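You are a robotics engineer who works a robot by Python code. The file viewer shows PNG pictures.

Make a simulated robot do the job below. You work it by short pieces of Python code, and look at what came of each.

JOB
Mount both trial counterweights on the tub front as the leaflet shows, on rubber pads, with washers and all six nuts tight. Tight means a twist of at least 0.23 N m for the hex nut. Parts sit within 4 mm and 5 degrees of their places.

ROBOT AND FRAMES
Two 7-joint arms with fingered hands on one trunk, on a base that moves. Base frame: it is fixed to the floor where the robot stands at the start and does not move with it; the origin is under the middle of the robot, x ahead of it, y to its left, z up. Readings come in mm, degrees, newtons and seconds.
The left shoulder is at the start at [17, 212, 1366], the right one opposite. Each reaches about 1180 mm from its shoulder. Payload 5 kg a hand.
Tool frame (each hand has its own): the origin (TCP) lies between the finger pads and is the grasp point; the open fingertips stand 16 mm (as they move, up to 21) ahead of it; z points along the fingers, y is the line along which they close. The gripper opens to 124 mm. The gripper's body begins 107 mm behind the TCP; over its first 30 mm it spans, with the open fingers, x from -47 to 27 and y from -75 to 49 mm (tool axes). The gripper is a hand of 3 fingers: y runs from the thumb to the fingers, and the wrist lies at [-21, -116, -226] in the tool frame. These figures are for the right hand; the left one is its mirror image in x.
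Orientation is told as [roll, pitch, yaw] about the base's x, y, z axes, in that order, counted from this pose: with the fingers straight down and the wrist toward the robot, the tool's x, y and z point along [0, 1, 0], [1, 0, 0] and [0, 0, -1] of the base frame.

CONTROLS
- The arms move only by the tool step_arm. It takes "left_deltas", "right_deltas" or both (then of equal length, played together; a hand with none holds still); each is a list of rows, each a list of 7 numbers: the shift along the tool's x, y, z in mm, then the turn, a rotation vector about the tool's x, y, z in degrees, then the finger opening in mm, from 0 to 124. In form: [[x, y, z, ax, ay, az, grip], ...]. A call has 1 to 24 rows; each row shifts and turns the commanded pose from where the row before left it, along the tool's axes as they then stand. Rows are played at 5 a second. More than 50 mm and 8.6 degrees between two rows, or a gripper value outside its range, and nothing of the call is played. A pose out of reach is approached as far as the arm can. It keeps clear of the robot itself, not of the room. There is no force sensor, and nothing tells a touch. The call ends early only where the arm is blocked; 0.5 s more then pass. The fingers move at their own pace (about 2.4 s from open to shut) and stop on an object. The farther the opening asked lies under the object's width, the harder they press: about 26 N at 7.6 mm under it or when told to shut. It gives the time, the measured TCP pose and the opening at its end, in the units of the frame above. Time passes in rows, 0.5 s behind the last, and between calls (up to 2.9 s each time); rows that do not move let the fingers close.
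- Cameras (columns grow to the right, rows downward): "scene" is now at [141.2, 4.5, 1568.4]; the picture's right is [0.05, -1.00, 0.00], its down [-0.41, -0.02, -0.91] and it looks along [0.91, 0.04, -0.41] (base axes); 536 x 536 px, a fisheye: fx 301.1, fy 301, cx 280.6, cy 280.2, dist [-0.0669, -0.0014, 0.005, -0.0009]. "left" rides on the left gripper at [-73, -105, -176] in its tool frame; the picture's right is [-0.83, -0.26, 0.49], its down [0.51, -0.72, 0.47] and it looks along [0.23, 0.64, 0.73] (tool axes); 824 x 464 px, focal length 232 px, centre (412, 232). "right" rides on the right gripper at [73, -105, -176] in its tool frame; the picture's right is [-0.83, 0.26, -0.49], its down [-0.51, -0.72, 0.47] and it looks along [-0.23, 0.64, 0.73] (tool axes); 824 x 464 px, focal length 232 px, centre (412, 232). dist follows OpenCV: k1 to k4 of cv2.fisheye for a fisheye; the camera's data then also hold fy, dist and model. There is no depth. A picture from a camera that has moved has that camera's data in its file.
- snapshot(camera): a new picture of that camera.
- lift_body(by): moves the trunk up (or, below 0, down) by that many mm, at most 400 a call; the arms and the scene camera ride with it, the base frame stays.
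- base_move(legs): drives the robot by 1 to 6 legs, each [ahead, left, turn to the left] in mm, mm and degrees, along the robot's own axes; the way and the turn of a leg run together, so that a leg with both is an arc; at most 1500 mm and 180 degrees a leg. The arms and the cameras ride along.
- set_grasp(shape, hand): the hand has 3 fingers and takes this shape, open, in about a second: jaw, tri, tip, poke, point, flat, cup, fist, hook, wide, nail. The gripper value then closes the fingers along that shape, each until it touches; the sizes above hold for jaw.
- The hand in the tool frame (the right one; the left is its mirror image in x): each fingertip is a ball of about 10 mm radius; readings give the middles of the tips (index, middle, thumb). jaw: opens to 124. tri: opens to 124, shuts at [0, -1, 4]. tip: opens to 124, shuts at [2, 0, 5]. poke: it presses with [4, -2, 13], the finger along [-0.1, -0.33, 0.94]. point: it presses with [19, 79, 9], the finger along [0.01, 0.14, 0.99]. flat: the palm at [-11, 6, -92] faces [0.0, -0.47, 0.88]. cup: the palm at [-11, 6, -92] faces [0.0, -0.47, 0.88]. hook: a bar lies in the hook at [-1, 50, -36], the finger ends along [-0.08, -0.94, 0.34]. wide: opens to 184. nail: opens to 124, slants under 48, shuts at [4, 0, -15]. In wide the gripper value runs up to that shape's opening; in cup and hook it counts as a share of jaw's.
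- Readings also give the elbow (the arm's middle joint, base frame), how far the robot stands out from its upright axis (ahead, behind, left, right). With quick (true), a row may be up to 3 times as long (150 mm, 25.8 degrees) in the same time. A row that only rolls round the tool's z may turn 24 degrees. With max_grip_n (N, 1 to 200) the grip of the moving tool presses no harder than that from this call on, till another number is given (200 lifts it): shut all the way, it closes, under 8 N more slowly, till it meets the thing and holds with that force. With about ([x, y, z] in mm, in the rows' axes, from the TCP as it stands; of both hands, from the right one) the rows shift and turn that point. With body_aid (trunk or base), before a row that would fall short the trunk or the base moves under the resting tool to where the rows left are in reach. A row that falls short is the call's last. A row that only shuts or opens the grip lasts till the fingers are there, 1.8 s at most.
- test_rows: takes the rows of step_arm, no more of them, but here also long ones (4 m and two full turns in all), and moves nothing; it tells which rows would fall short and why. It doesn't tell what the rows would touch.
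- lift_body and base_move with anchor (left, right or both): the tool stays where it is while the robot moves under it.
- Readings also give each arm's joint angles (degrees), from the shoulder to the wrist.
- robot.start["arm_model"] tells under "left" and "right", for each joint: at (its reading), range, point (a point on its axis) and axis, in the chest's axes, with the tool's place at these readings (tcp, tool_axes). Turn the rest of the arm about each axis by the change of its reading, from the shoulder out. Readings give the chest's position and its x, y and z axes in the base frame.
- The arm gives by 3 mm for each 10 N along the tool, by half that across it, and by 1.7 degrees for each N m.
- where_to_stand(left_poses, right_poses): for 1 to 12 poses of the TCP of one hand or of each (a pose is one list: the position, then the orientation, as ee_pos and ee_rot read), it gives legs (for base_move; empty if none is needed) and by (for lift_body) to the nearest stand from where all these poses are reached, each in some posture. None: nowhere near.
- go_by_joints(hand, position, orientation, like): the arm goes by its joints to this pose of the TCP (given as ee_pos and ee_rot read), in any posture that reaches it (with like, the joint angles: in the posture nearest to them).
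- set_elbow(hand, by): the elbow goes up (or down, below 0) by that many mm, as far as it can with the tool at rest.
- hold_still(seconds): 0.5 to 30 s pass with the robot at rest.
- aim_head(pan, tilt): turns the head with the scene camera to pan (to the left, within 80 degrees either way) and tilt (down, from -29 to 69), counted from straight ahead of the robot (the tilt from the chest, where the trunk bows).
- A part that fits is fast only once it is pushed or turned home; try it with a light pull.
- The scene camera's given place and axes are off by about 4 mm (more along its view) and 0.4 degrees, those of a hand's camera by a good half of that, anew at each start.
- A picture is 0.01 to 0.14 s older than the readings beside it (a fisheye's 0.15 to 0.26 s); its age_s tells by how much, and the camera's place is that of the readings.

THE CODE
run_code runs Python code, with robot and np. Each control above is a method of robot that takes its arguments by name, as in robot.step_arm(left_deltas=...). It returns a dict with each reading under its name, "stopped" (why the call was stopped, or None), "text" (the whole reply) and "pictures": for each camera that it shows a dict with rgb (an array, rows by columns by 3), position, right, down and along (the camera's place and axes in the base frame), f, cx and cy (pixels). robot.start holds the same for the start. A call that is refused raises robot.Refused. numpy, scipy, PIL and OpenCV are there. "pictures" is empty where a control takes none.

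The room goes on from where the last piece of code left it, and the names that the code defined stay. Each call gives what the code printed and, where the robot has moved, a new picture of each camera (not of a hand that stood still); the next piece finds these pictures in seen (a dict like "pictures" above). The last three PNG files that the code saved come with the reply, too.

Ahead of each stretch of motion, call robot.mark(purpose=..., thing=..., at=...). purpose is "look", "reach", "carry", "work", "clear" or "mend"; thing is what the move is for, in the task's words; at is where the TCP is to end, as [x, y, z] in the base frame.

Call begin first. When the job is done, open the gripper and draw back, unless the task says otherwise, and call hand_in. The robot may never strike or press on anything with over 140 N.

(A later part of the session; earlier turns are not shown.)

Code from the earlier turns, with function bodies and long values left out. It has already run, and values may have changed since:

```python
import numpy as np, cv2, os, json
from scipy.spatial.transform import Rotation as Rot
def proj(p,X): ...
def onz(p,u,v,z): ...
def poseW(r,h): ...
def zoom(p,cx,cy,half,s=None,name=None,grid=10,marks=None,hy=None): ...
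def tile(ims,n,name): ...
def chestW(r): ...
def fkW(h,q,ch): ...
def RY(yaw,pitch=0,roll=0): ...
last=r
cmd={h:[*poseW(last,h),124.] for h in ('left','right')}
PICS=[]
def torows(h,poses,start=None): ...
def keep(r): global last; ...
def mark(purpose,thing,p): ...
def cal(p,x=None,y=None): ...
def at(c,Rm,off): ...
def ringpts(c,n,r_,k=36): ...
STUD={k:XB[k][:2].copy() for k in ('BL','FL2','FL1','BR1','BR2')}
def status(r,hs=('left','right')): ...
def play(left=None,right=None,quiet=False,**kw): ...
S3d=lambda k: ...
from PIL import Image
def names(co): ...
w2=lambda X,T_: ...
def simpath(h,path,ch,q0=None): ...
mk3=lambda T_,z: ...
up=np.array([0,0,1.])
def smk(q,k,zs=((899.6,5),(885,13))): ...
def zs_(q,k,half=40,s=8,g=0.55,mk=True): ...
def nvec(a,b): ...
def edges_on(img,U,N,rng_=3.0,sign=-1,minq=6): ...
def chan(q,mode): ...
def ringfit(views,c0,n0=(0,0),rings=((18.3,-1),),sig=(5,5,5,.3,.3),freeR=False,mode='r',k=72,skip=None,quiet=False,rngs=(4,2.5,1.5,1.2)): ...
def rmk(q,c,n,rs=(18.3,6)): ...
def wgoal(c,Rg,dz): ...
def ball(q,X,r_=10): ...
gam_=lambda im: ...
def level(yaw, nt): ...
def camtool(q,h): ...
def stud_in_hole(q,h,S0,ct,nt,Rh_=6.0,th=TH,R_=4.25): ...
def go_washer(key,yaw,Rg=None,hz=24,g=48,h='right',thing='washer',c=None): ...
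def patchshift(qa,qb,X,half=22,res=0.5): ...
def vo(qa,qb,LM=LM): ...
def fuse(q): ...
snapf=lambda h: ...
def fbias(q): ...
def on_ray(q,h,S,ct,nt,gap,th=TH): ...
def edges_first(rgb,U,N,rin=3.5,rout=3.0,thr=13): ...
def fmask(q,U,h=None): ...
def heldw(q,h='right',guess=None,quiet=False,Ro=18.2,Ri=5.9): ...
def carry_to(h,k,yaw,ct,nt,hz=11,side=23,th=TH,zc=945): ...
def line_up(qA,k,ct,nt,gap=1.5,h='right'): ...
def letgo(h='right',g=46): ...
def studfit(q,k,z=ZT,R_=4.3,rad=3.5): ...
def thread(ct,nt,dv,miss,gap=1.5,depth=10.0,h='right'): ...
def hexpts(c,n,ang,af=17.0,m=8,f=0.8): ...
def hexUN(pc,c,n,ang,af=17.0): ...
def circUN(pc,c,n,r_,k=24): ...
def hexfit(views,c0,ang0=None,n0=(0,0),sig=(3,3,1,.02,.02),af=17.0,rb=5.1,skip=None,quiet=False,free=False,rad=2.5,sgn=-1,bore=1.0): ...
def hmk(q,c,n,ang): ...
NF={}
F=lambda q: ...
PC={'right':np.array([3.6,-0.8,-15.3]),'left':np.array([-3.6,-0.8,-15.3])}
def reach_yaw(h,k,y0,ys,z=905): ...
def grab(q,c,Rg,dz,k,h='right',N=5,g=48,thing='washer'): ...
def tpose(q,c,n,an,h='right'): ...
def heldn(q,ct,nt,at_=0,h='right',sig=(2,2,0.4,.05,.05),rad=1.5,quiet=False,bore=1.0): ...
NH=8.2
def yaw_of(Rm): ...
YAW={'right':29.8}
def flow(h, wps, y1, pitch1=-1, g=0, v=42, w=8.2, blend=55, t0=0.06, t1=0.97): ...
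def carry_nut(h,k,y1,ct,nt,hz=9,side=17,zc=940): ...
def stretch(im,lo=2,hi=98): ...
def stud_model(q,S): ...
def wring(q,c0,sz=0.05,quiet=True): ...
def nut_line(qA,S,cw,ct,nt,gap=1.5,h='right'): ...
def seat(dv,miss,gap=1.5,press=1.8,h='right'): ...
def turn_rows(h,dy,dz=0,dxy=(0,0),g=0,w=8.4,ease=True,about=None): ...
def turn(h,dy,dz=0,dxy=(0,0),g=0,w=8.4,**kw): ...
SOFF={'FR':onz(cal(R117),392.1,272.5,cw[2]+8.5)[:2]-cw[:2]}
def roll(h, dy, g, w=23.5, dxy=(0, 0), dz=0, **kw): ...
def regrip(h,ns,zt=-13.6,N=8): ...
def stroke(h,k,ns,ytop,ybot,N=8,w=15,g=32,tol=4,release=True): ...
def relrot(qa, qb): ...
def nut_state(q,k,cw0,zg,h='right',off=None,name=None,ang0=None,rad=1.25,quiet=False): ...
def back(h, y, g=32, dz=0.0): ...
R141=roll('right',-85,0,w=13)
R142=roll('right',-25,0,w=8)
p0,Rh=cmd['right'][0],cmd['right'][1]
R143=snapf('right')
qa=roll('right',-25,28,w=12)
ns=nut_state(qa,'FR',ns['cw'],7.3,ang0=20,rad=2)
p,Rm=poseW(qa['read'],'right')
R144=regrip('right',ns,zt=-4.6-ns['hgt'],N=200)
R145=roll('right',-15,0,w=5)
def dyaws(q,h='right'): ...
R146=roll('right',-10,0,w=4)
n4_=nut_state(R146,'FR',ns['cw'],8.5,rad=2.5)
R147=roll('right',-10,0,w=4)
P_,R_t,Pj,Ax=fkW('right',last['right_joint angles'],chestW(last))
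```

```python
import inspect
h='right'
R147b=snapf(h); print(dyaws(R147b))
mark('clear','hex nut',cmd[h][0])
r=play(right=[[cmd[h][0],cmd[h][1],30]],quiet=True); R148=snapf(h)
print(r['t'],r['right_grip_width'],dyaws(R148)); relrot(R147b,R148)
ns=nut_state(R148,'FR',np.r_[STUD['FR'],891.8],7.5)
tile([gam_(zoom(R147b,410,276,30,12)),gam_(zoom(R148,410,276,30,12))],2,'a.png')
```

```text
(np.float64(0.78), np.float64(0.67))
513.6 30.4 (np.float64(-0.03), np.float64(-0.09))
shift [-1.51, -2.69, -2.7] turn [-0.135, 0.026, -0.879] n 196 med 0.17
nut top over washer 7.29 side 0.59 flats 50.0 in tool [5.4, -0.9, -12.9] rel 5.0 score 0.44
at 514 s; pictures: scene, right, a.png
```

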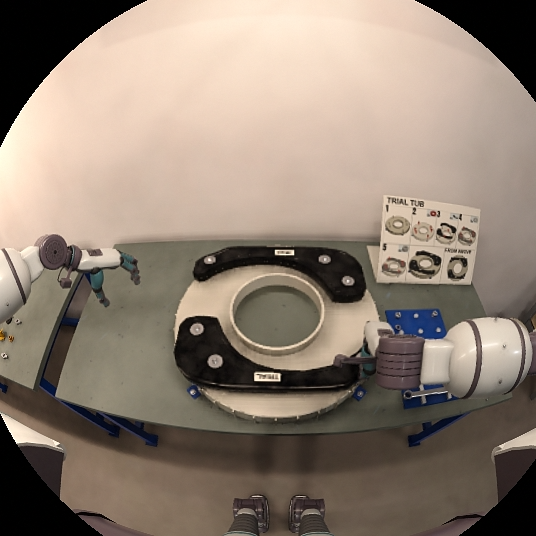

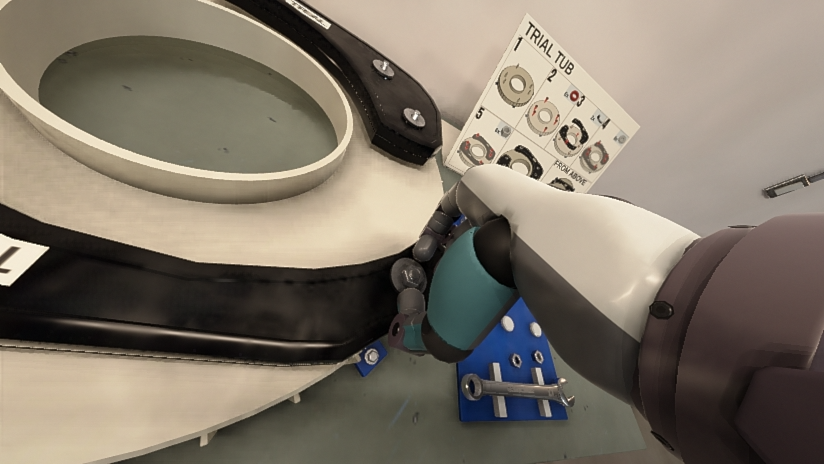

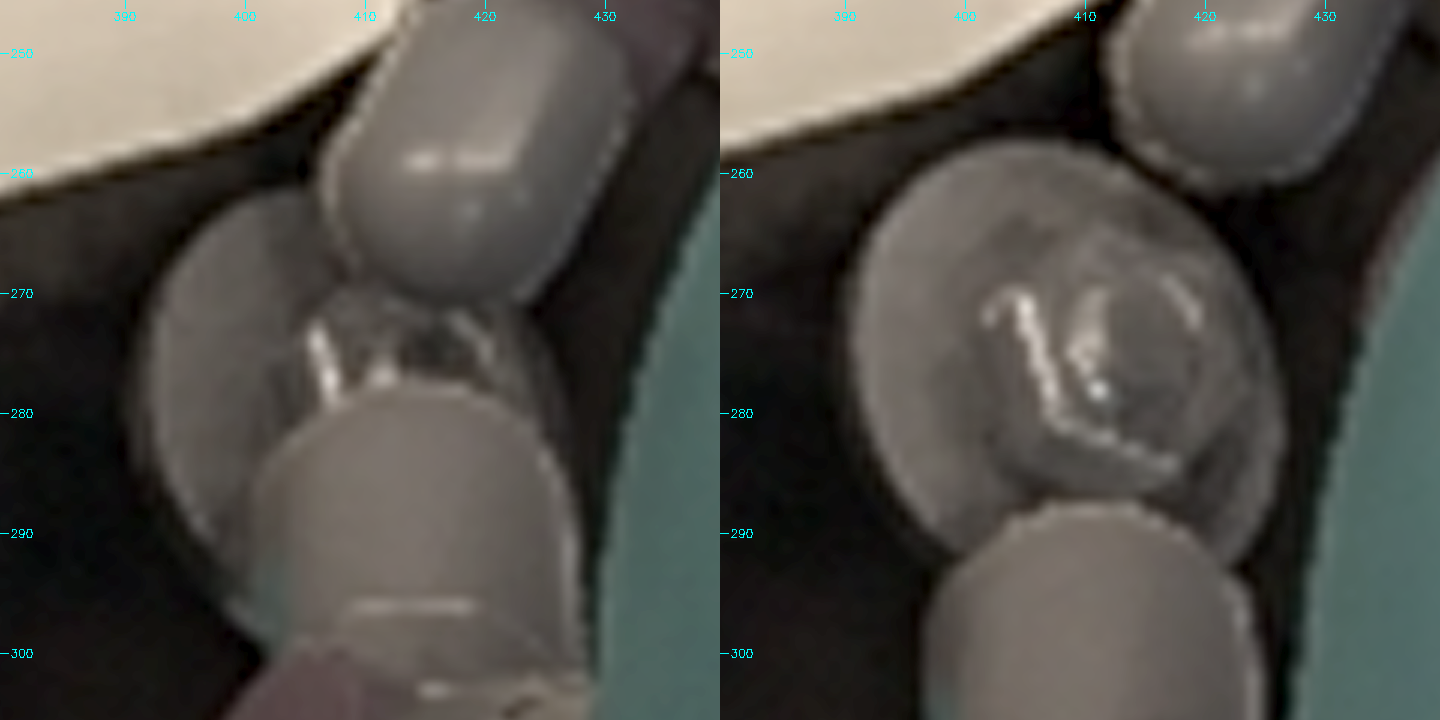

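```python
print(fbias(R147b),fbias(R148))
for q in PICS[-14:]:
    if q['cam']=='right':
        r_=q['read']; print(r_['t'],r_['right_grip_width'],r_['right_fingertips'][::2],np.round(poseW(r_,'right')[0],1),round(yaw_of(poseW(r_,'right')[1]),2), np.round(poseW(r_,'right')[1][:2,2]*57.3,2))
print(cmd['right'])
```

```text
[-0.6  1.6  2. ] [-1.5 -1.5 -0.7]
494.6 34.1 [[4.3, 26.4, -14.5], [3.3, -27.1, -15.3]] [ 149.4 -934.7  885.2] -49.0 [-0.2 -0.3]
498.5 34.0 [[4.3, 26.4, -14.5], [3.3, -27.1, -15.3]] [ 148.1 -931.   887.6] -109.8 [ 0.1 -0.2]
499.7 18.1 [[5.6, 12.8, -15.0], [3.3, -24.8, -16.1]] [ 146.5 -931.5  886.4] -110.0 [ 0.2 -0.4]
501.9 10.8 [[5.0, 11.7, -13.8], [3.7, -20.3, -16.5]] [ 149.9 -923.6  887.2] 154.8 [-0.4 -0.4]
503.9 10.7 [[5.8, 12.9, -14.3], [2.1, -19.7, -16.6]] [ 157.3 -928.2  888.5] 69.9 [-0.1  0.2]
505.1 11.4 [[5.8, 12.9, -14.3], [3.4, -21.7, -16.5]] [ 157.1 -930.3  886.9] 45.2 [-0.6 -0.1]
505.8 14.9 [[6.1, 15.1, -14.8], [1.9, -22.2, -16.9]] [ 155.1 -931.8  887.3] 45.1 [-0.3 -0. ]
507.4 28.3 [[4.2, 24.0, -14.3], [3.2, -24.3, -16.1]] [ 154.7 -934.3  887. ] 19.9 [-0.1 -0. ]
508.8 7.6 [[5.5, 12.6, -13.5], [3.1, -15.6, -17.4]] [ 153.9 -932.1  887.3] 19.9 [-0.1 -0.1]
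510.1 6.3 [[6.1, 13.4, -13.0], [1.4, -16.6, -15.9]] [ 153.5 -932.2  887.7] 5.5 [-0.2 -0.3]
511.2 6.2 [[6.1, 13.4, -13.0], [1.4, -16.6, -15.9]] [ 153.5 -931.4  888.6] -4.3 [ 0.2 -0. ]
512.2 5.5 [[6.1, 13.4, -13.0], [1.4, -16.6, -15.9]] [ 153.2 -931.5  888.7] -14.2 [0.  0.1]
512.2 5.5 [[6.1, 13.4, -13.0], [1.4, -16.6, -15.9]] [ 153.2 -931.5  888.7] -14.2 [0.  0.1]
513.6 30.4 [[4.0, 25.4, -14.3], [2.3, -26.6, -16.7]] [ 152.2 -934.3  886. ] -15.0 [ 0.  -0.2]
[array([ 153.9, -933.3,  886.9]), array([[ 0.3,  1. ,  0. ],
       [ 1. , -0.3, -0. ],
       [ 0. ,  0. , -1. ]]), 30]
at 514 s; pictures: none, as the robot has not moved
```

```python
h='right'; key='N1'; yaw=88.7
TIGHT={'FR':0.88}
q,Rg=go_washer(None,yaw,Rg=RY(yaw,-1),hz=22,g=36,thing='hex nut',c=NF[key][0]); YAW[h]=yaw; q=fuse(q)
cn,nn,an=hexfit([q],NF[key][0],ang0=yaw,sig=(3,3,0.5,.02,.02),skip=fmask,af=17.2)
u=proj(cal(q),cn); print(u,fbias(q))
tile([gam_(zoom(q,u[0],u[1],30,12,marks=hmk(q,cn,nn,an))),gam_(zoom(q,u[0],u[1],30,12))],2,'a.png')
```

```text
t517.5 right p [  347.8 -1100.5   807. ] rpy [ 0.2 -0.7 88.8] dp [-1.7 -1.3 -1.4] dr [-0.3, 0.21, 0.1] g 34.5 tips [[4.3, 28.6, -14.0], [-13.0, -3.0, -57.1], [3.1, -28.0, -16.3]]
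c [345.69, -1099.69, 801.28] flats 29.0 tilt [-0.4, -0.4] af,rb [17.2, 5.1] inl 58 / 58
[407.  281.4] [-2.  -1.7 -0.5]
at 517 s; pictures: scene, right, a.png
```

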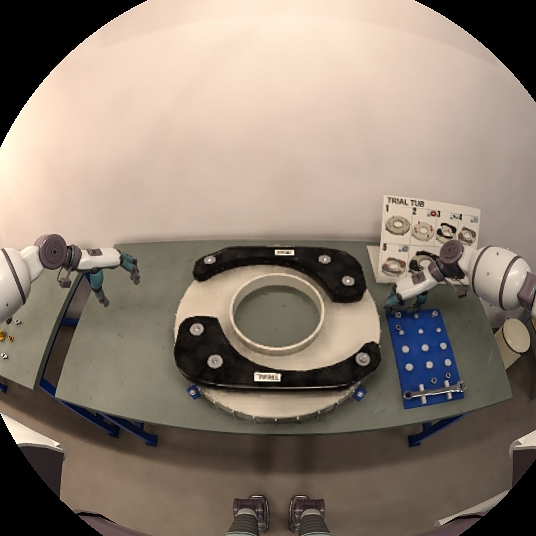

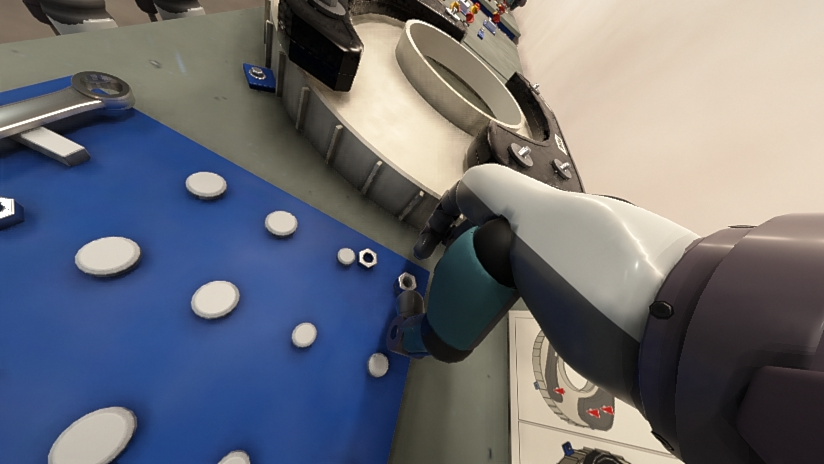

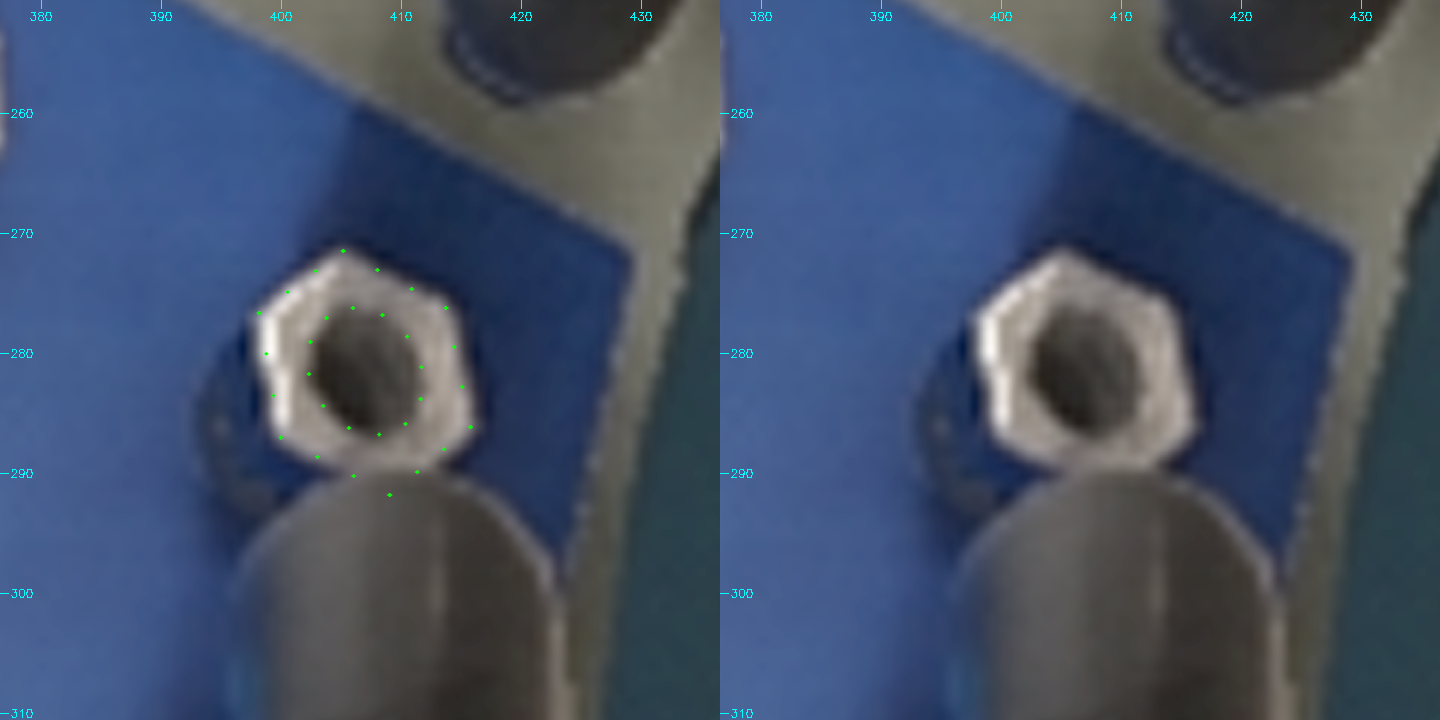

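```python
k='BR2'
q0,q1=grab(q,cn,Rg,0.5,k,N=6,g=30,thing='hex nut')
_,t0=heldn(q0,*tpose(q0,cn,nn,an),sig=(2,2,0.4,.01,.01),rad=2.5)
w1,(ct,nt,af)=heldn(q1,t0[0]+[0,0,1],t0[1],t0[2])
tile([gam_(zoom(q0,410,276,22,14)),gam_(zoom(q1,410,276,22,14,marks=hmk(q1,*w1))),gam_(zoom(q1,410,276,22,14))],3,'a.png')
for y1 in (200,220,235):
    t=reach_yaw(h,k,y1*0.5+44,[y1]); print(y1,t['text'][:200])
```

```text
shut 11.8 [[5.4, 13.5, -14.3], [-11.2, -4.8, -59.6], [2.6, -19.0, -16.9]] (array([  344.2, -1087.1,   803.8]), array([  346.4, -1119.6,   806. ]))
lifted 11.2 [[5.4, 13.5, -14.3], [-12.3, -2.9, -71.4], [2.6, -19.0, -16.9]]
c [345.42, -1099.37, 801.39] flats 30.2 tilt [-0.5, -0.5] af,rb [17.2, 5.1] inl 62 / 63
   in tool [3.55, -0.59, -12.65] normal [0.7, 0.2] flat 1.4 px [415.4, 275.1]
c [346.16, -1099.82, 827.89] flats 34.6 tilt [-0.7, -0.7] af,rb [17.2, 5.1] inl 16 / 16
   in tool [3.6, -1.02, -11.65] normal [0.8, -0.0] flat 5.8 px [414.6, 275.9]
200 every row is in reach
right fingertips at the last pose, as now bent (base frame): [[1457.0, -554.0, 904.0], [1449.0, -530.0, 960.0], [1470.0, -524.0, 906.0]]
220 every row is in reach
right fingertips at the last pose, as now bent (base frame): [[1462.0, -555.0, 904.0], [1447.0, -536.0, 960.0], [1464.0, -522.0, 906.0]]
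235 right hand would fall short: row 2 (row 2: joint 7 at its end (1 is at the shoulder); short by 1.0 mm and 16.0 degrees; another posture of the arm reaches the last pose; with body_aid the robot looks
at 521 s; pictures: scene, right, a.png
```

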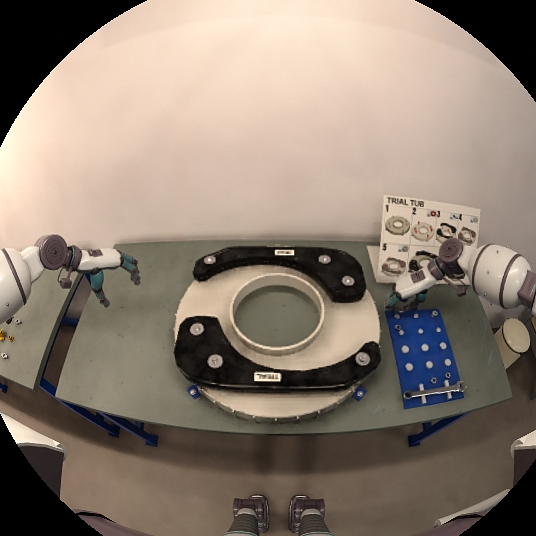

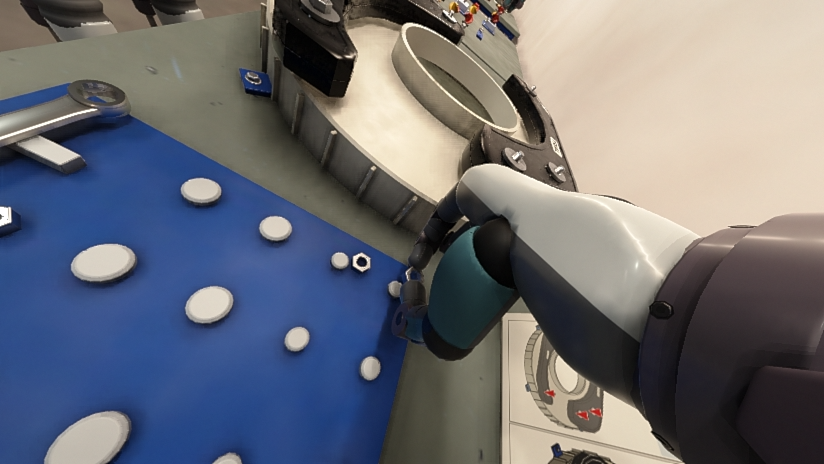

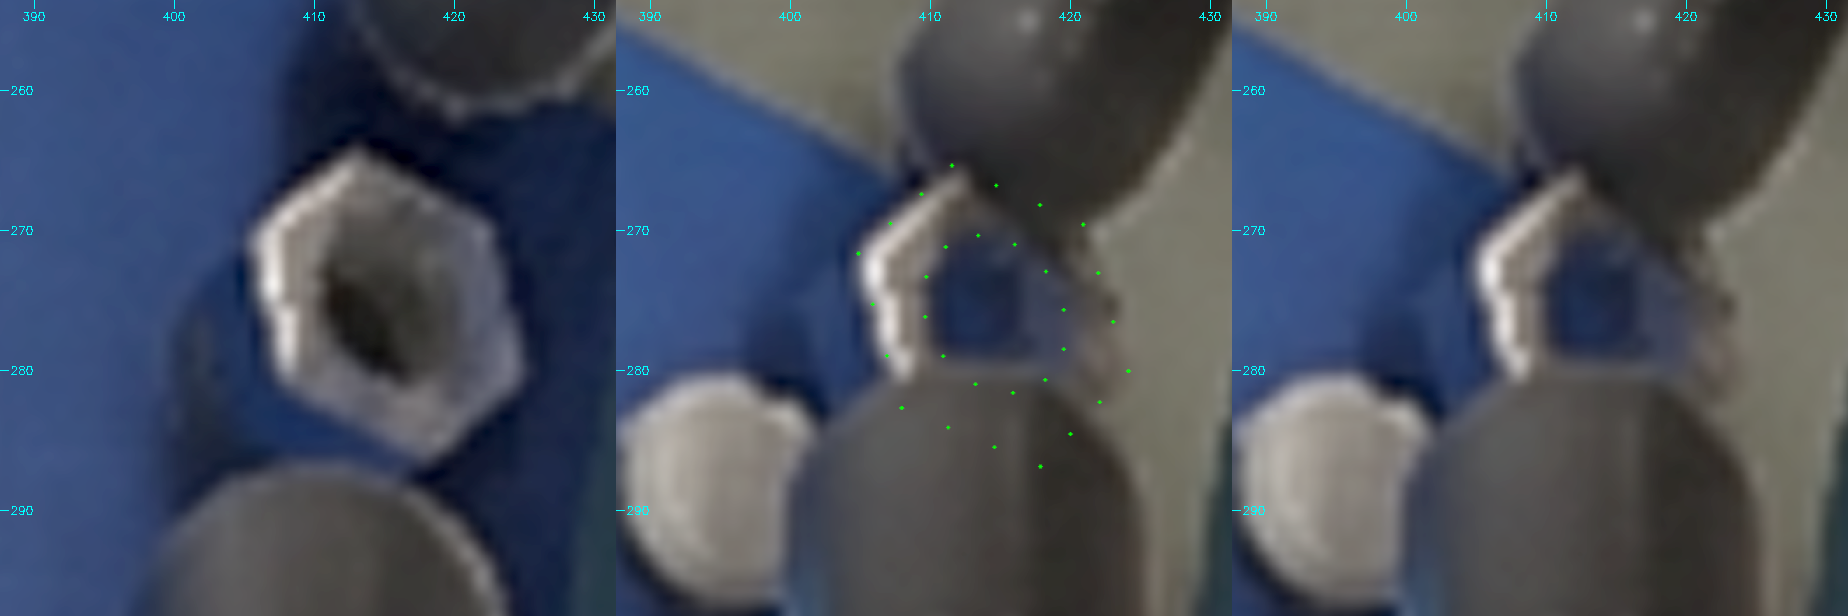

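```python
w1,(ct,nt,af)=heldn(q1,np.array([4.0,-1.8,-12.9]),np.array([0.005,0,-1.0])/np.linalg.norm([0.005,0,-1.0]),2,sig=(1,1,0.3,.01,.01))
im1=gam_(zoom(q1,410,276,22,14,marks=hmk(q1,*w1)))
ytop=205
qA=carry_nut(h,k,ytop,ct,nt)
cw=ringfit([qA],[*STUD[k],891.8],rings=((18.2,-1),),sig=(3,3,1,.01,.01),skip=fmask)[0]
tile([im1,gam_(zoom(qA,400,276,30,14,marks=rmk(qA,cw,up,(18.2,)),hy=22))],2,'a.png')
Image.fromarray(gam_(zoom(qA,394,276,18,24))).save('b.png')
```

```text
c [345.68, -1100.63, 829.13] flats 34.9 tilt [-0.2, -0.7] af,rb [17.2, 5.1] inl 16 / 16
   in tool [4.07, -1.83, -12.9] normal [0.3, -0.0] flat 6.1 px [414.6, 275.9]
17 rows: every row is in reach
right fingertips at the last pose, as now bent (base frame): [[1443.0, -546.0, 920.0], [1433.0, -523.0, 976.0], [1454.0, -514.0, 922.0]]
t 525.1 g 11.1 bias [-2.6 -2.4 -1.7] [89.7, 23.6, -102.6, 65.6, 99.2, -106.2, -161.5] [  162.8 -1100.1  1275.9]
c [405.47, -924.91, 891.74] tilt 0.0 toward 164 R [18.2] inl 57 / 59 med 0.07
at 525 s; pictures: scene, right, a.png, b.png
```

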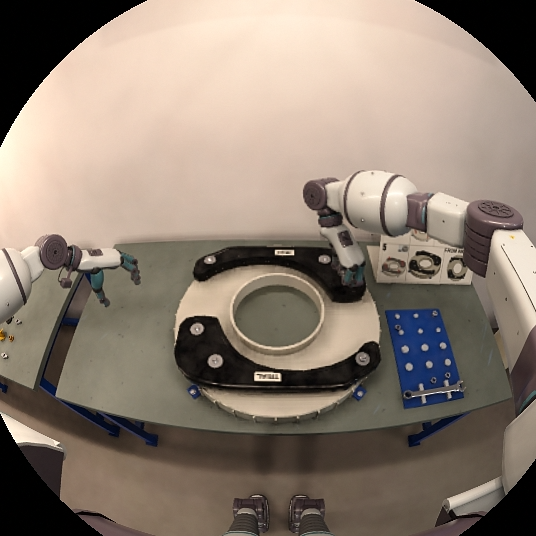

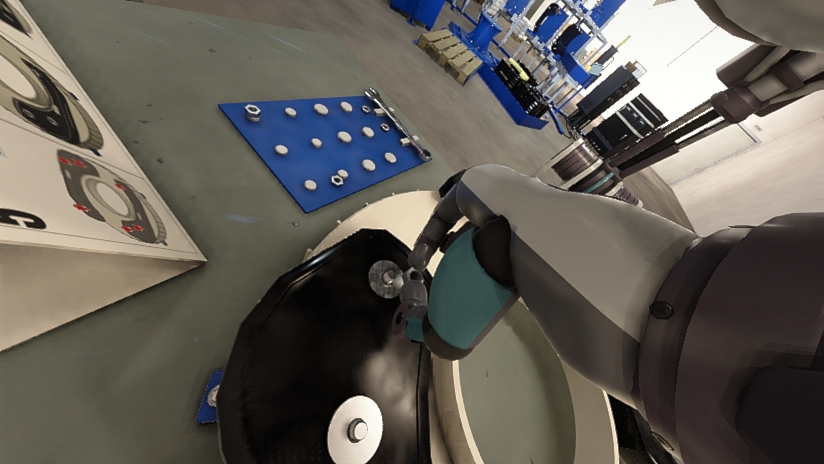

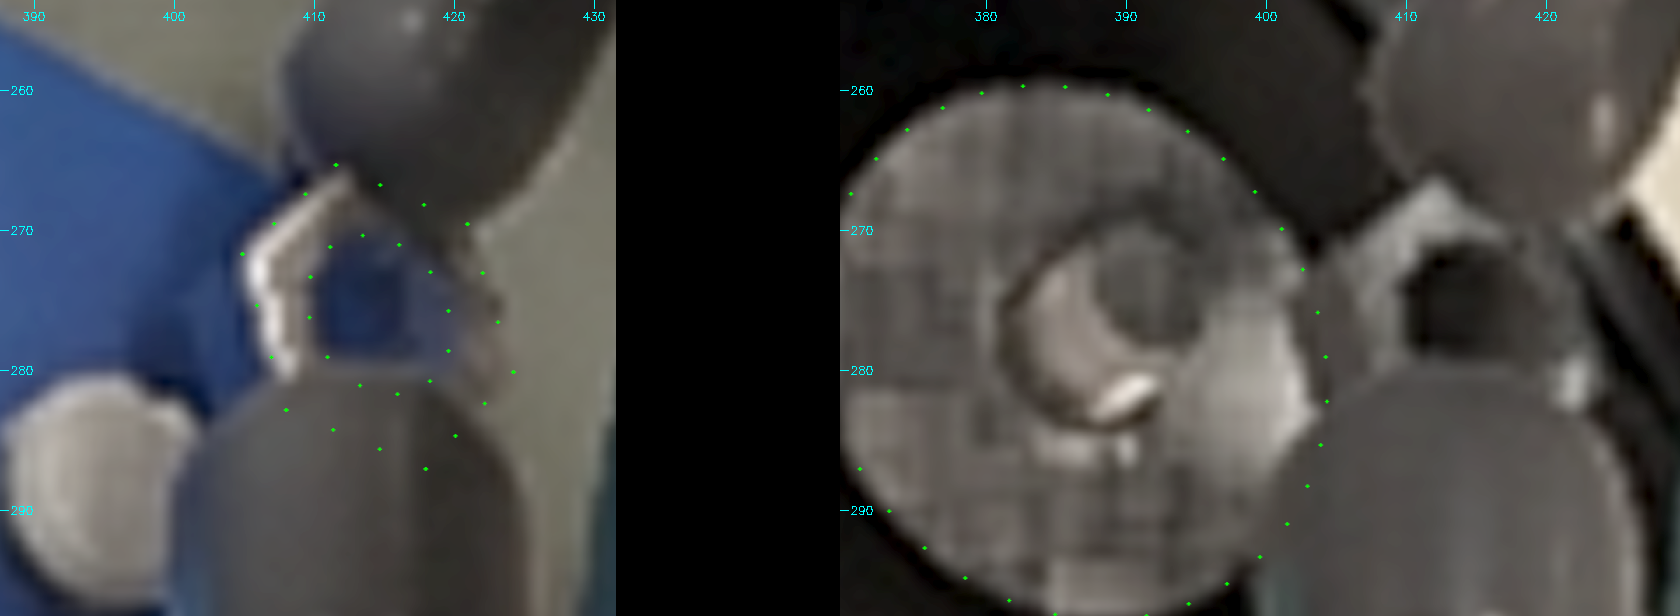

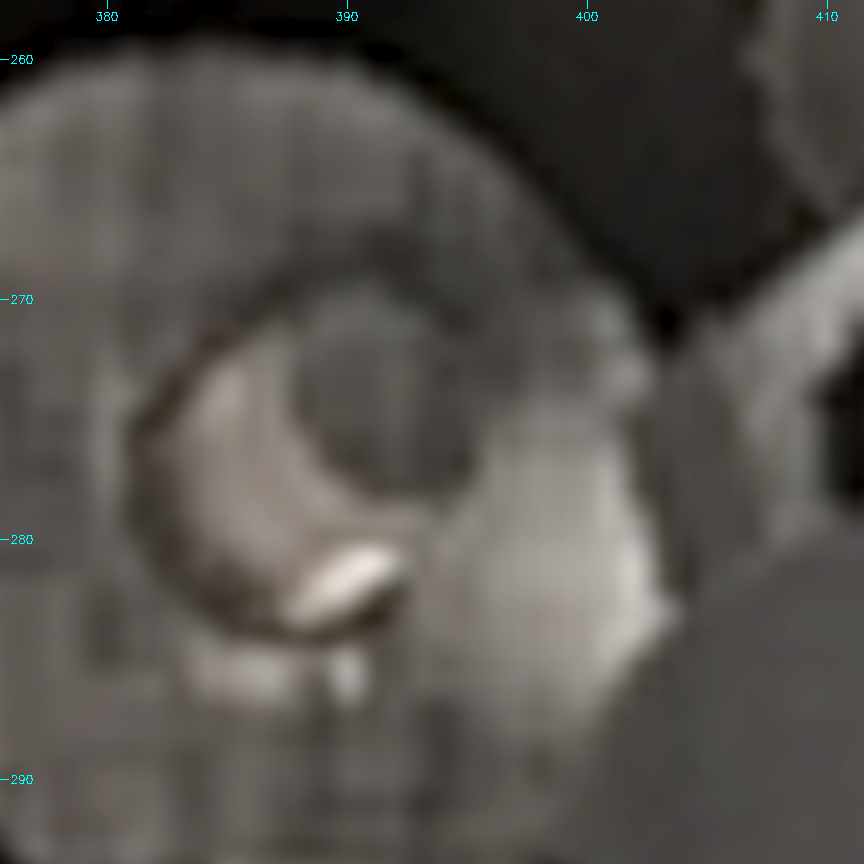

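```python
S=onz(cal(qA),391.7,273.8,cw[2]+8.0); SOFF[k]=onz(cal(qA),391.7,273.8,cw[2]+8.5)[:2]-cw[:2]; print(S,SOFF[k])
wA,tA=heldn(qA,ct,nt,2,sig=(1,1,0.2,.01,.01))
p,Rm=poseW(qA['read'],h)
tile([gam_(zoom(qA,392,275,14,24,marks=proj(cal(qA),ringpts(S,up,4.3,16)))),gam_(zoom(qA,414,275,14,24,marks=hmk(qA,*wA)))],2,'a.png')
```

```text
[ 403.7 -925.   899.7] [-1.5 -0.1]
c [397.93, -910.6, 916.32] flats 26.5 tilt [0.0, 0.2] af,rb [17.2, 5.1] inl 22 / 24
   in tool [3.77, -2.06, -12.89] normal [0.2, 0.0] flat 1.7 px [414.9, 276.3]
at 525 s; pictures: a.png
```

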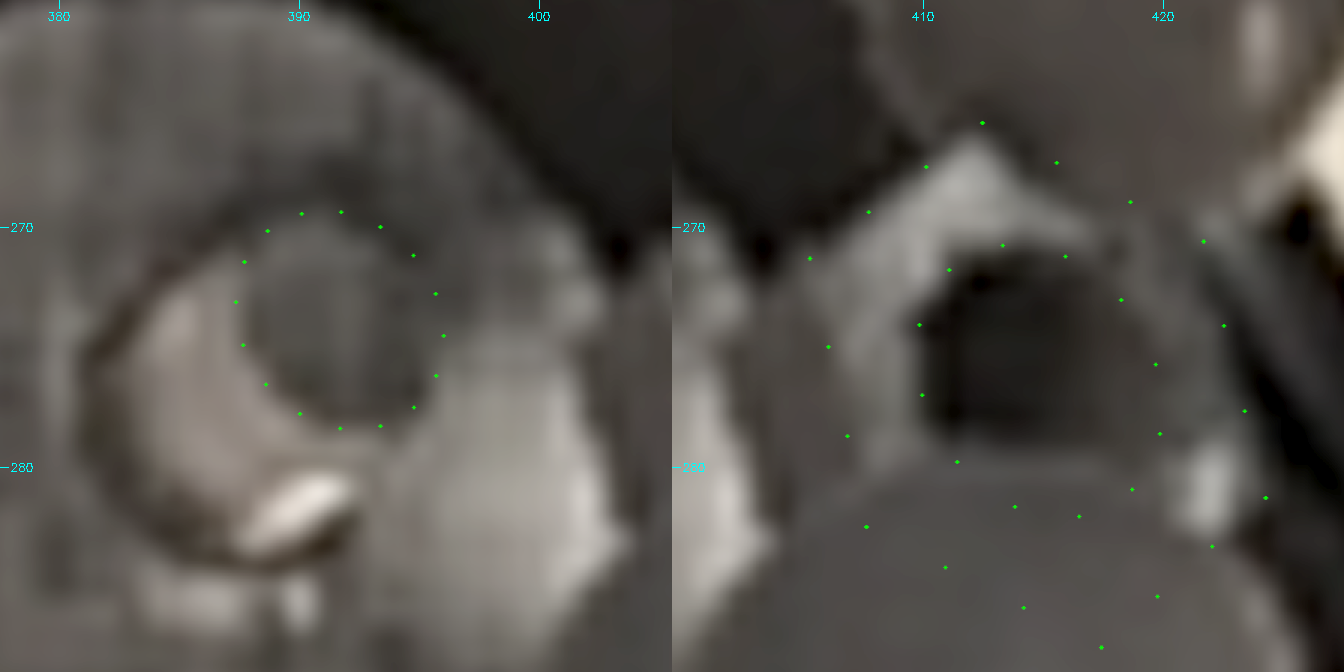

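```python
ct,nt=tA[0],tA[1]
SOFF[k]=onz(cal(qA),391.7,273.8,cw[2]+9.2)[:2]-cw[:2]; print(SOFF[k],NH)
dv,miss,qB,cwB,SB=nut_line(qA,S,cw,ct,nt)
```

```text
[-1.  -0.1] 8.2
c [406.07, -925.28, 892.43] tilt 0.0 toward 95 R [18.2] inl 32 / 32 med 0.07
miss [ 0.2 -0.6  0. ] bias [-2.3 -2.1 -1. ]
at 527 s; pictures: scene, right, a.png
```

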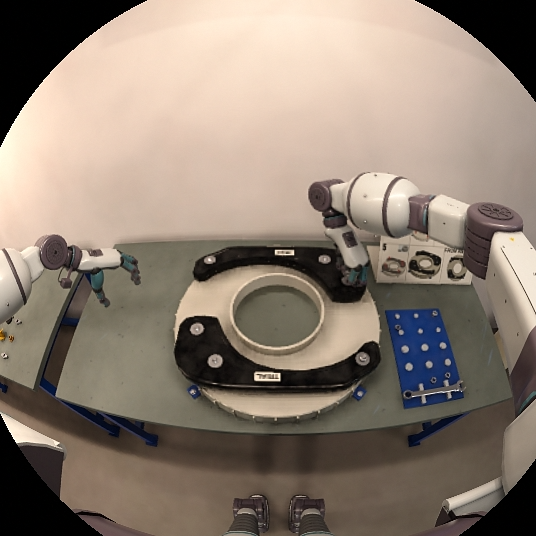

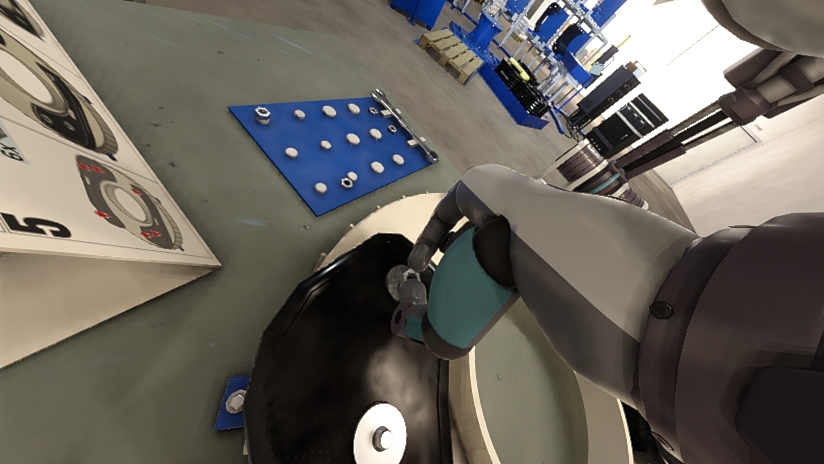

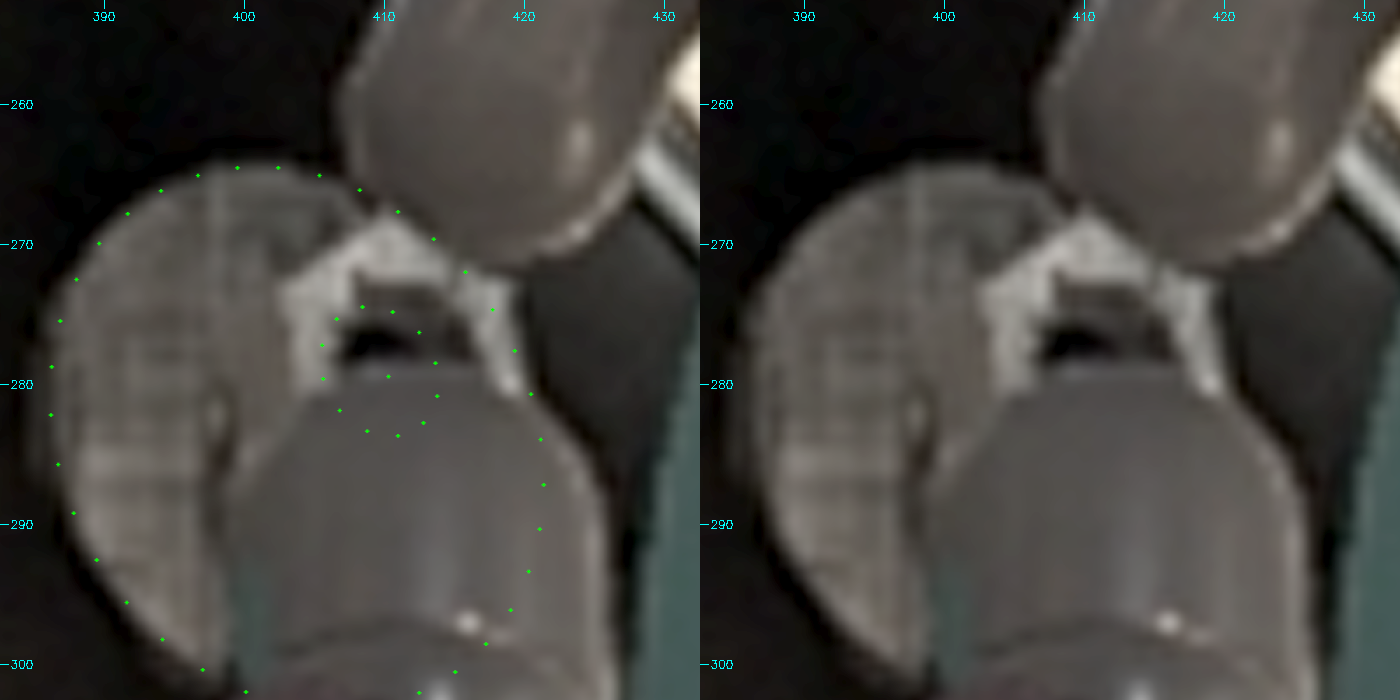

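```python
print(qB['read']['right_grip_width'],qB['read']['right_fingertips'])
qB2=snapf(h)
wB,tB=heldn(qB2,ct+[0.3,0,3],nt,2,sig=(1.5,1.5,0.3,.02,.02),rad=1.5)
for zg in (13,14.5,16):
    ns=nut_state(qB2,k,cwB,zg,ang0=YAW[h]+2)
tile([gam_(zoom(qA,410,276,22,14)),gam_(zoom(qB2,410,276,22,14,marks=hmk(qB2,*wB))),ns['im']],3,'a.png')
p,Rm=poseW(qB2['read'],h); print('stud tip in tool',(SB-p)@Rm,'washer',(cwB-p)@Rm)
```

```text
8.6 [[6.4, 13.3, -14.3], [-12.3, -2.9, -71.4], [2.7, -18.1, -16.4]]
c [406.5, -925.08, 907.08] flats 25.3 tilt [-0.1, 0.3] af,rb [17.2, 5.1] inl 23 / 27
   in tool [4.5, -3.24, -9.84] normal [0.1, 0.1] flat 0.6 px [412.1, 278.2]
nut top over washer 12.91 side 0.48 flats 27.0 in tool [3.8, -2.0, -8.1] rel 2.3 score 0.66
nut top over washer 13.08 side 0.47 flats 27.0 in tool [3.8, -2.0, -8.3] rel 2.3 score 0.67
nut top over washer 13.46 side 0.29 flats 32.0 in tool [3.9, -1.9, -8.7] rel 7.3 score 0.65
stud tip in tool [ 3.8 -1.1 -3.2] washer [ 4.4 -2.8  4.8]
at 527 s; pictures: a.png
```

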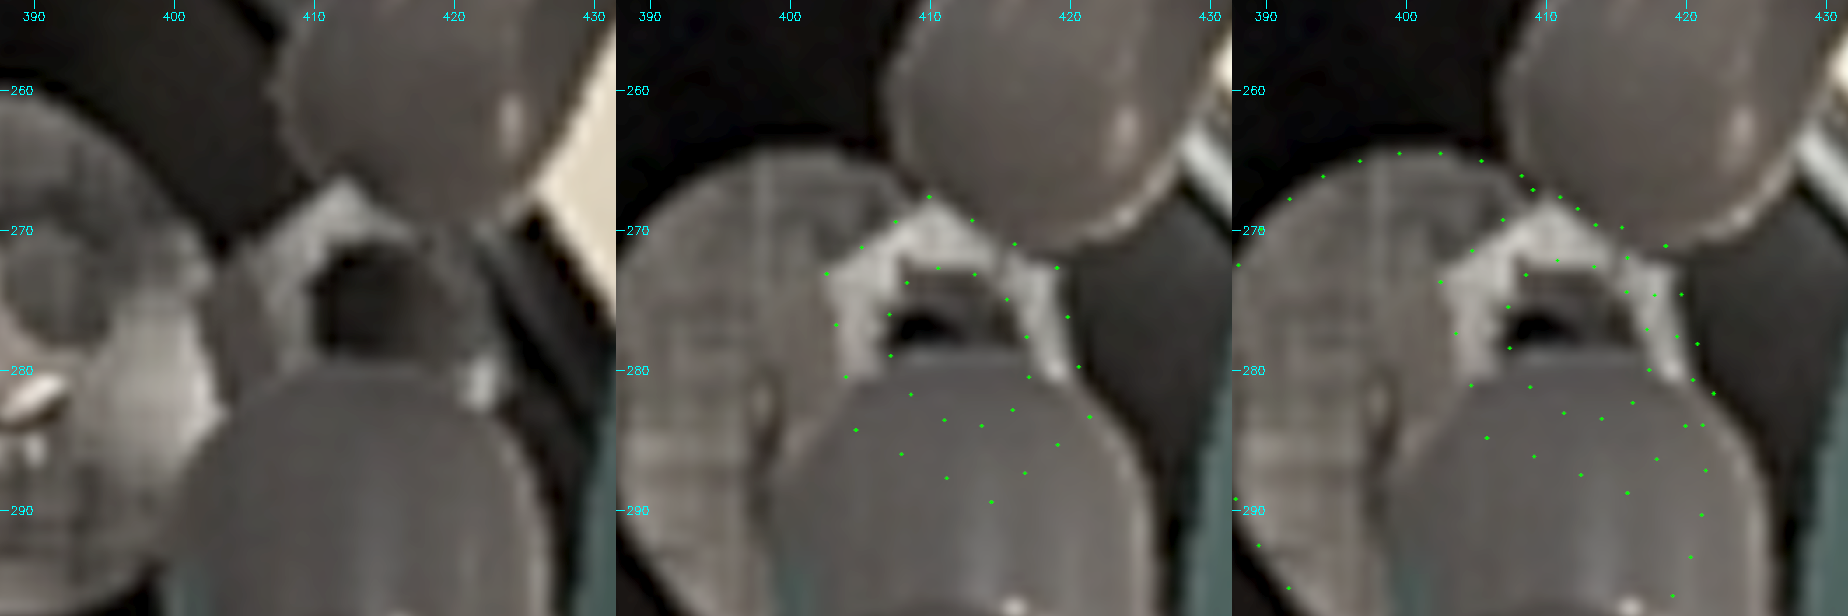

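```python
def _go(h,rows,**kw):
    r=robot.step_arm(**{h+'_deltas':[[float(np.round(x,4)) for x in w_] for w_ in rows]},about=[float(x) for x in PC[h]],**kw); keep(r)
    p,Rm=cmd[h][0],cmd[h][1]; c=p+Rm@PC[h]
    for w_ in rows: c=c+Rm@np.array(w_[:3],float); Rm=Rm@Rot.from_rotvec(w_[3:6],degrees=True).as_matrix(); YAW[h]-=w_[5]
    cmd[h]=[at(c,Rm,PC[h]),Rm,rows[-1][6]]
    if r.get('stopped') or any('out of reach' in k_ or 'short' in k_ for k_ in r): status(r,[h]); raise RuntimeError('stopped or short')
    q=snapf(h); print('t',r['t'],'yaw',round(YAW[h],1),'g',r[h+'_grip_width'],r[h+'_fingertips'][::2],'bias',fbias(q),'dyaw',dyaws(q,h)); return q
def _steps(a,w,first=7.5,last=7.5):
    if a<=first+last: return [a/2,a/2]
    n=int(np.ceil((a-first-last)/w)); return [first]+[(a-first-last)/n]*n+[last]
def drive(h,ns,deg,zt=None,N=8,w=15.5,feed=0.6,g0=24):
    # centre the open pinch on the nut, shut it and turn clockwise by deg, in one call
    rows=[]
    if ns is not None:
        zt=max(-13.8,-4.4-ns['hgt']) if zt is None else zt; d=ns['ct']-[PC[h][0],PC[h][1],zt]; print('shift',np.round(d,1))
        rows=[[*d,0,0,0,g0],[0,0,0,0,0,0,0]]
    st=_steps(deg,w,min(7.5,w),min(7.5,w)); rows+=[[0,0,feed if i==0 else 0,0,0,a_,0] for i,a_ in enumerate(st)]
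    return _go(h,rows,max_grip_n=N)
def swing(h,y,dz=0,g=32):
    # open and swing back to yaw y, in one call
    a=y-YAW[h]; rows=[[0,0,0,0,0,0,g]]
    if abs(a)>0.5: rows+=[[0,0,-dz if i==0 else 0,0,0,-np.sign(a)*a_,g] for i,a_ in enumerate(_steps(abs(a),23.5,8,11))]
    return _go(h,rows)
def can_roll(h,deg):
    n=int(np.ceil(abs(deg)/20)); P=turn_rows(h,deg,w=20,ease=False); t=robot.test_rows(**{h+'_deltas':torows(h,P)}); return t['text'].split('\n')[0][:230]
print(can_roll(h,-300)); print(can_roll(h,-312))
ns=nut_state(qB2,k,cwB,13,ang0=YAW[h]+2)
```

```text
every row is in reach
every row is in reach
nut top over washer 12.91 side 0.48 flats 27.0 in tool [3.8, -2.0, -8.1] rel 2.3 score 0.66
at 527 s; pictures: scene
```

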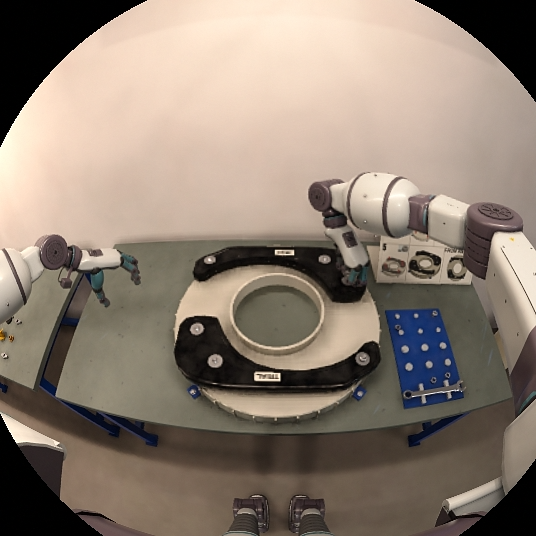

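```python
mark('work','hex nut',cmd[h][0]-[0,0,5])
qc=drive(h,ns,300,N=8,feed=1.0,g0=20)
n2=nut_state(qc,k,ns['cw'],11.7,ang0=YAW[h]+5)
tile([gam_(zoom(qc,410,276,22,14)),n2['im']],2,'a.png')
```

```text
shift [-0.5  0.1  5.7]
t 532.0 yaw -95.0 g 9.6 [[4.8, 13.9, -14.0], [3.6, -17.6, -17.2]] bias [-1.5 -1.3  3. ] dyaw (np.float64(0.12), np.float64(0.07))
nut top over washer 11.8 side 0.3 flats 32.5 in tool [4.4, -1.7, -9.7] rel 7.4 score 0.51
at 532 s; pictures: scene, right, a.png
```

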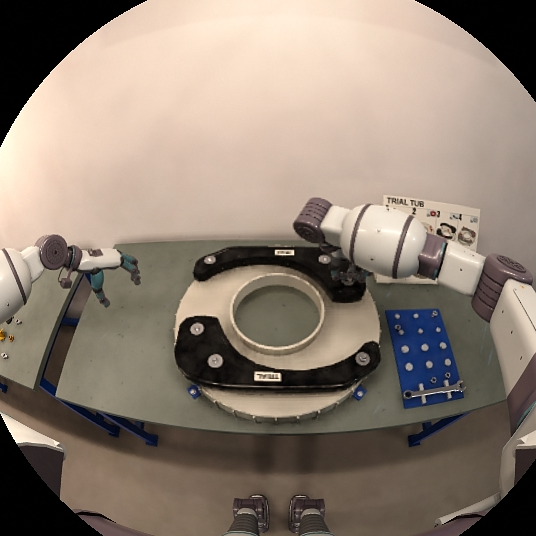

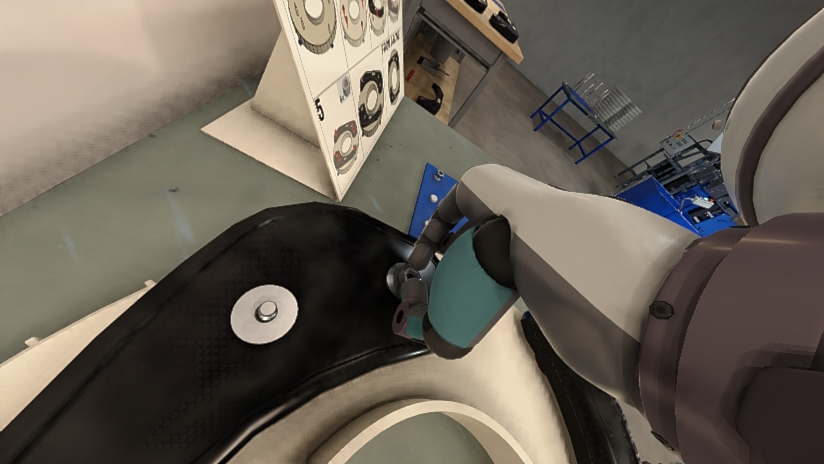

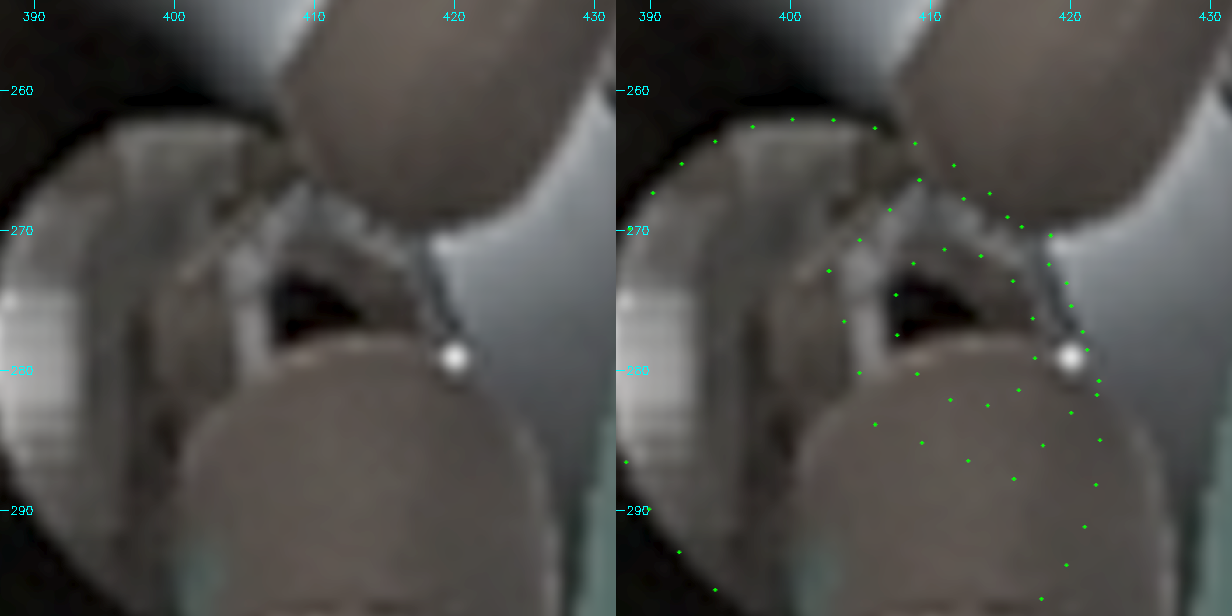

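```python
def cycle(h,k,ns,ytop,deg,hgt,N=8,dz=-0.8,go=True):
    an=YAW[h]+6
    qa=swing(h,ytop,dz); n1=nut_state(qa,k,ns['cw'],hgt,h,ang0=an)
    ims=[gam_(zoom(qa,410,276,22,14)),n1['im']]; tile(ims,2,'a.png')
    ok=abs(n1['hgt']-hgt)<1.3 and abs(n1['rel'])<14 and np.abs(n1['ct'][:2]-PC[h][:2]).max()<4
    if not (ok and go): print('NOT DRIVEN'); return n1,None
    n1['hgt']=(n1['hgt']+hgt)/2
    qc=drive(h,n1,deg,N=N,feed=0.3); n2=nut_state(qc,k,n1['cw'],hgt-deg/240,h,ang0=YAW[h]+5)
    tile(ims+[gam_(zoom(qc,410,276,22,14))],3,'a.png'); return n1,n2
n1,n2=cycle(h,k,n2,205,300,11.7,dz=0)
```

```text
t 537.4 yaw 205.0 g 33.1 [[3.9, 26.2, -15.3], [2.9, -27.1, -16.1]] bias [-2.1 -2.4 -1. ] dyaw (np.float64(0.04), np.float64(0.16))
nut top over washer 11.61 side 0.47 flats 28.5 in tool [4.7, -2.4, -13.5] rel 3.5 score 0.67
shift [ 0.4 -0.3  0.3]
t 544.3 yaw -95.0 g 11.0 [[5.7, 12.3, -15.3], [3.6, -18.7, -17.3]] bias [-2.9 -2.8  1.8] dyaw (np.float64(-0.01), np.float64(0.07))
nut top over washer 10.95 side 0.06 flats 35.0 in tool [4.7, -2.7, -10.7] rel 10.0 score 0.62
at 544 s; pictures: scene, a.png
```

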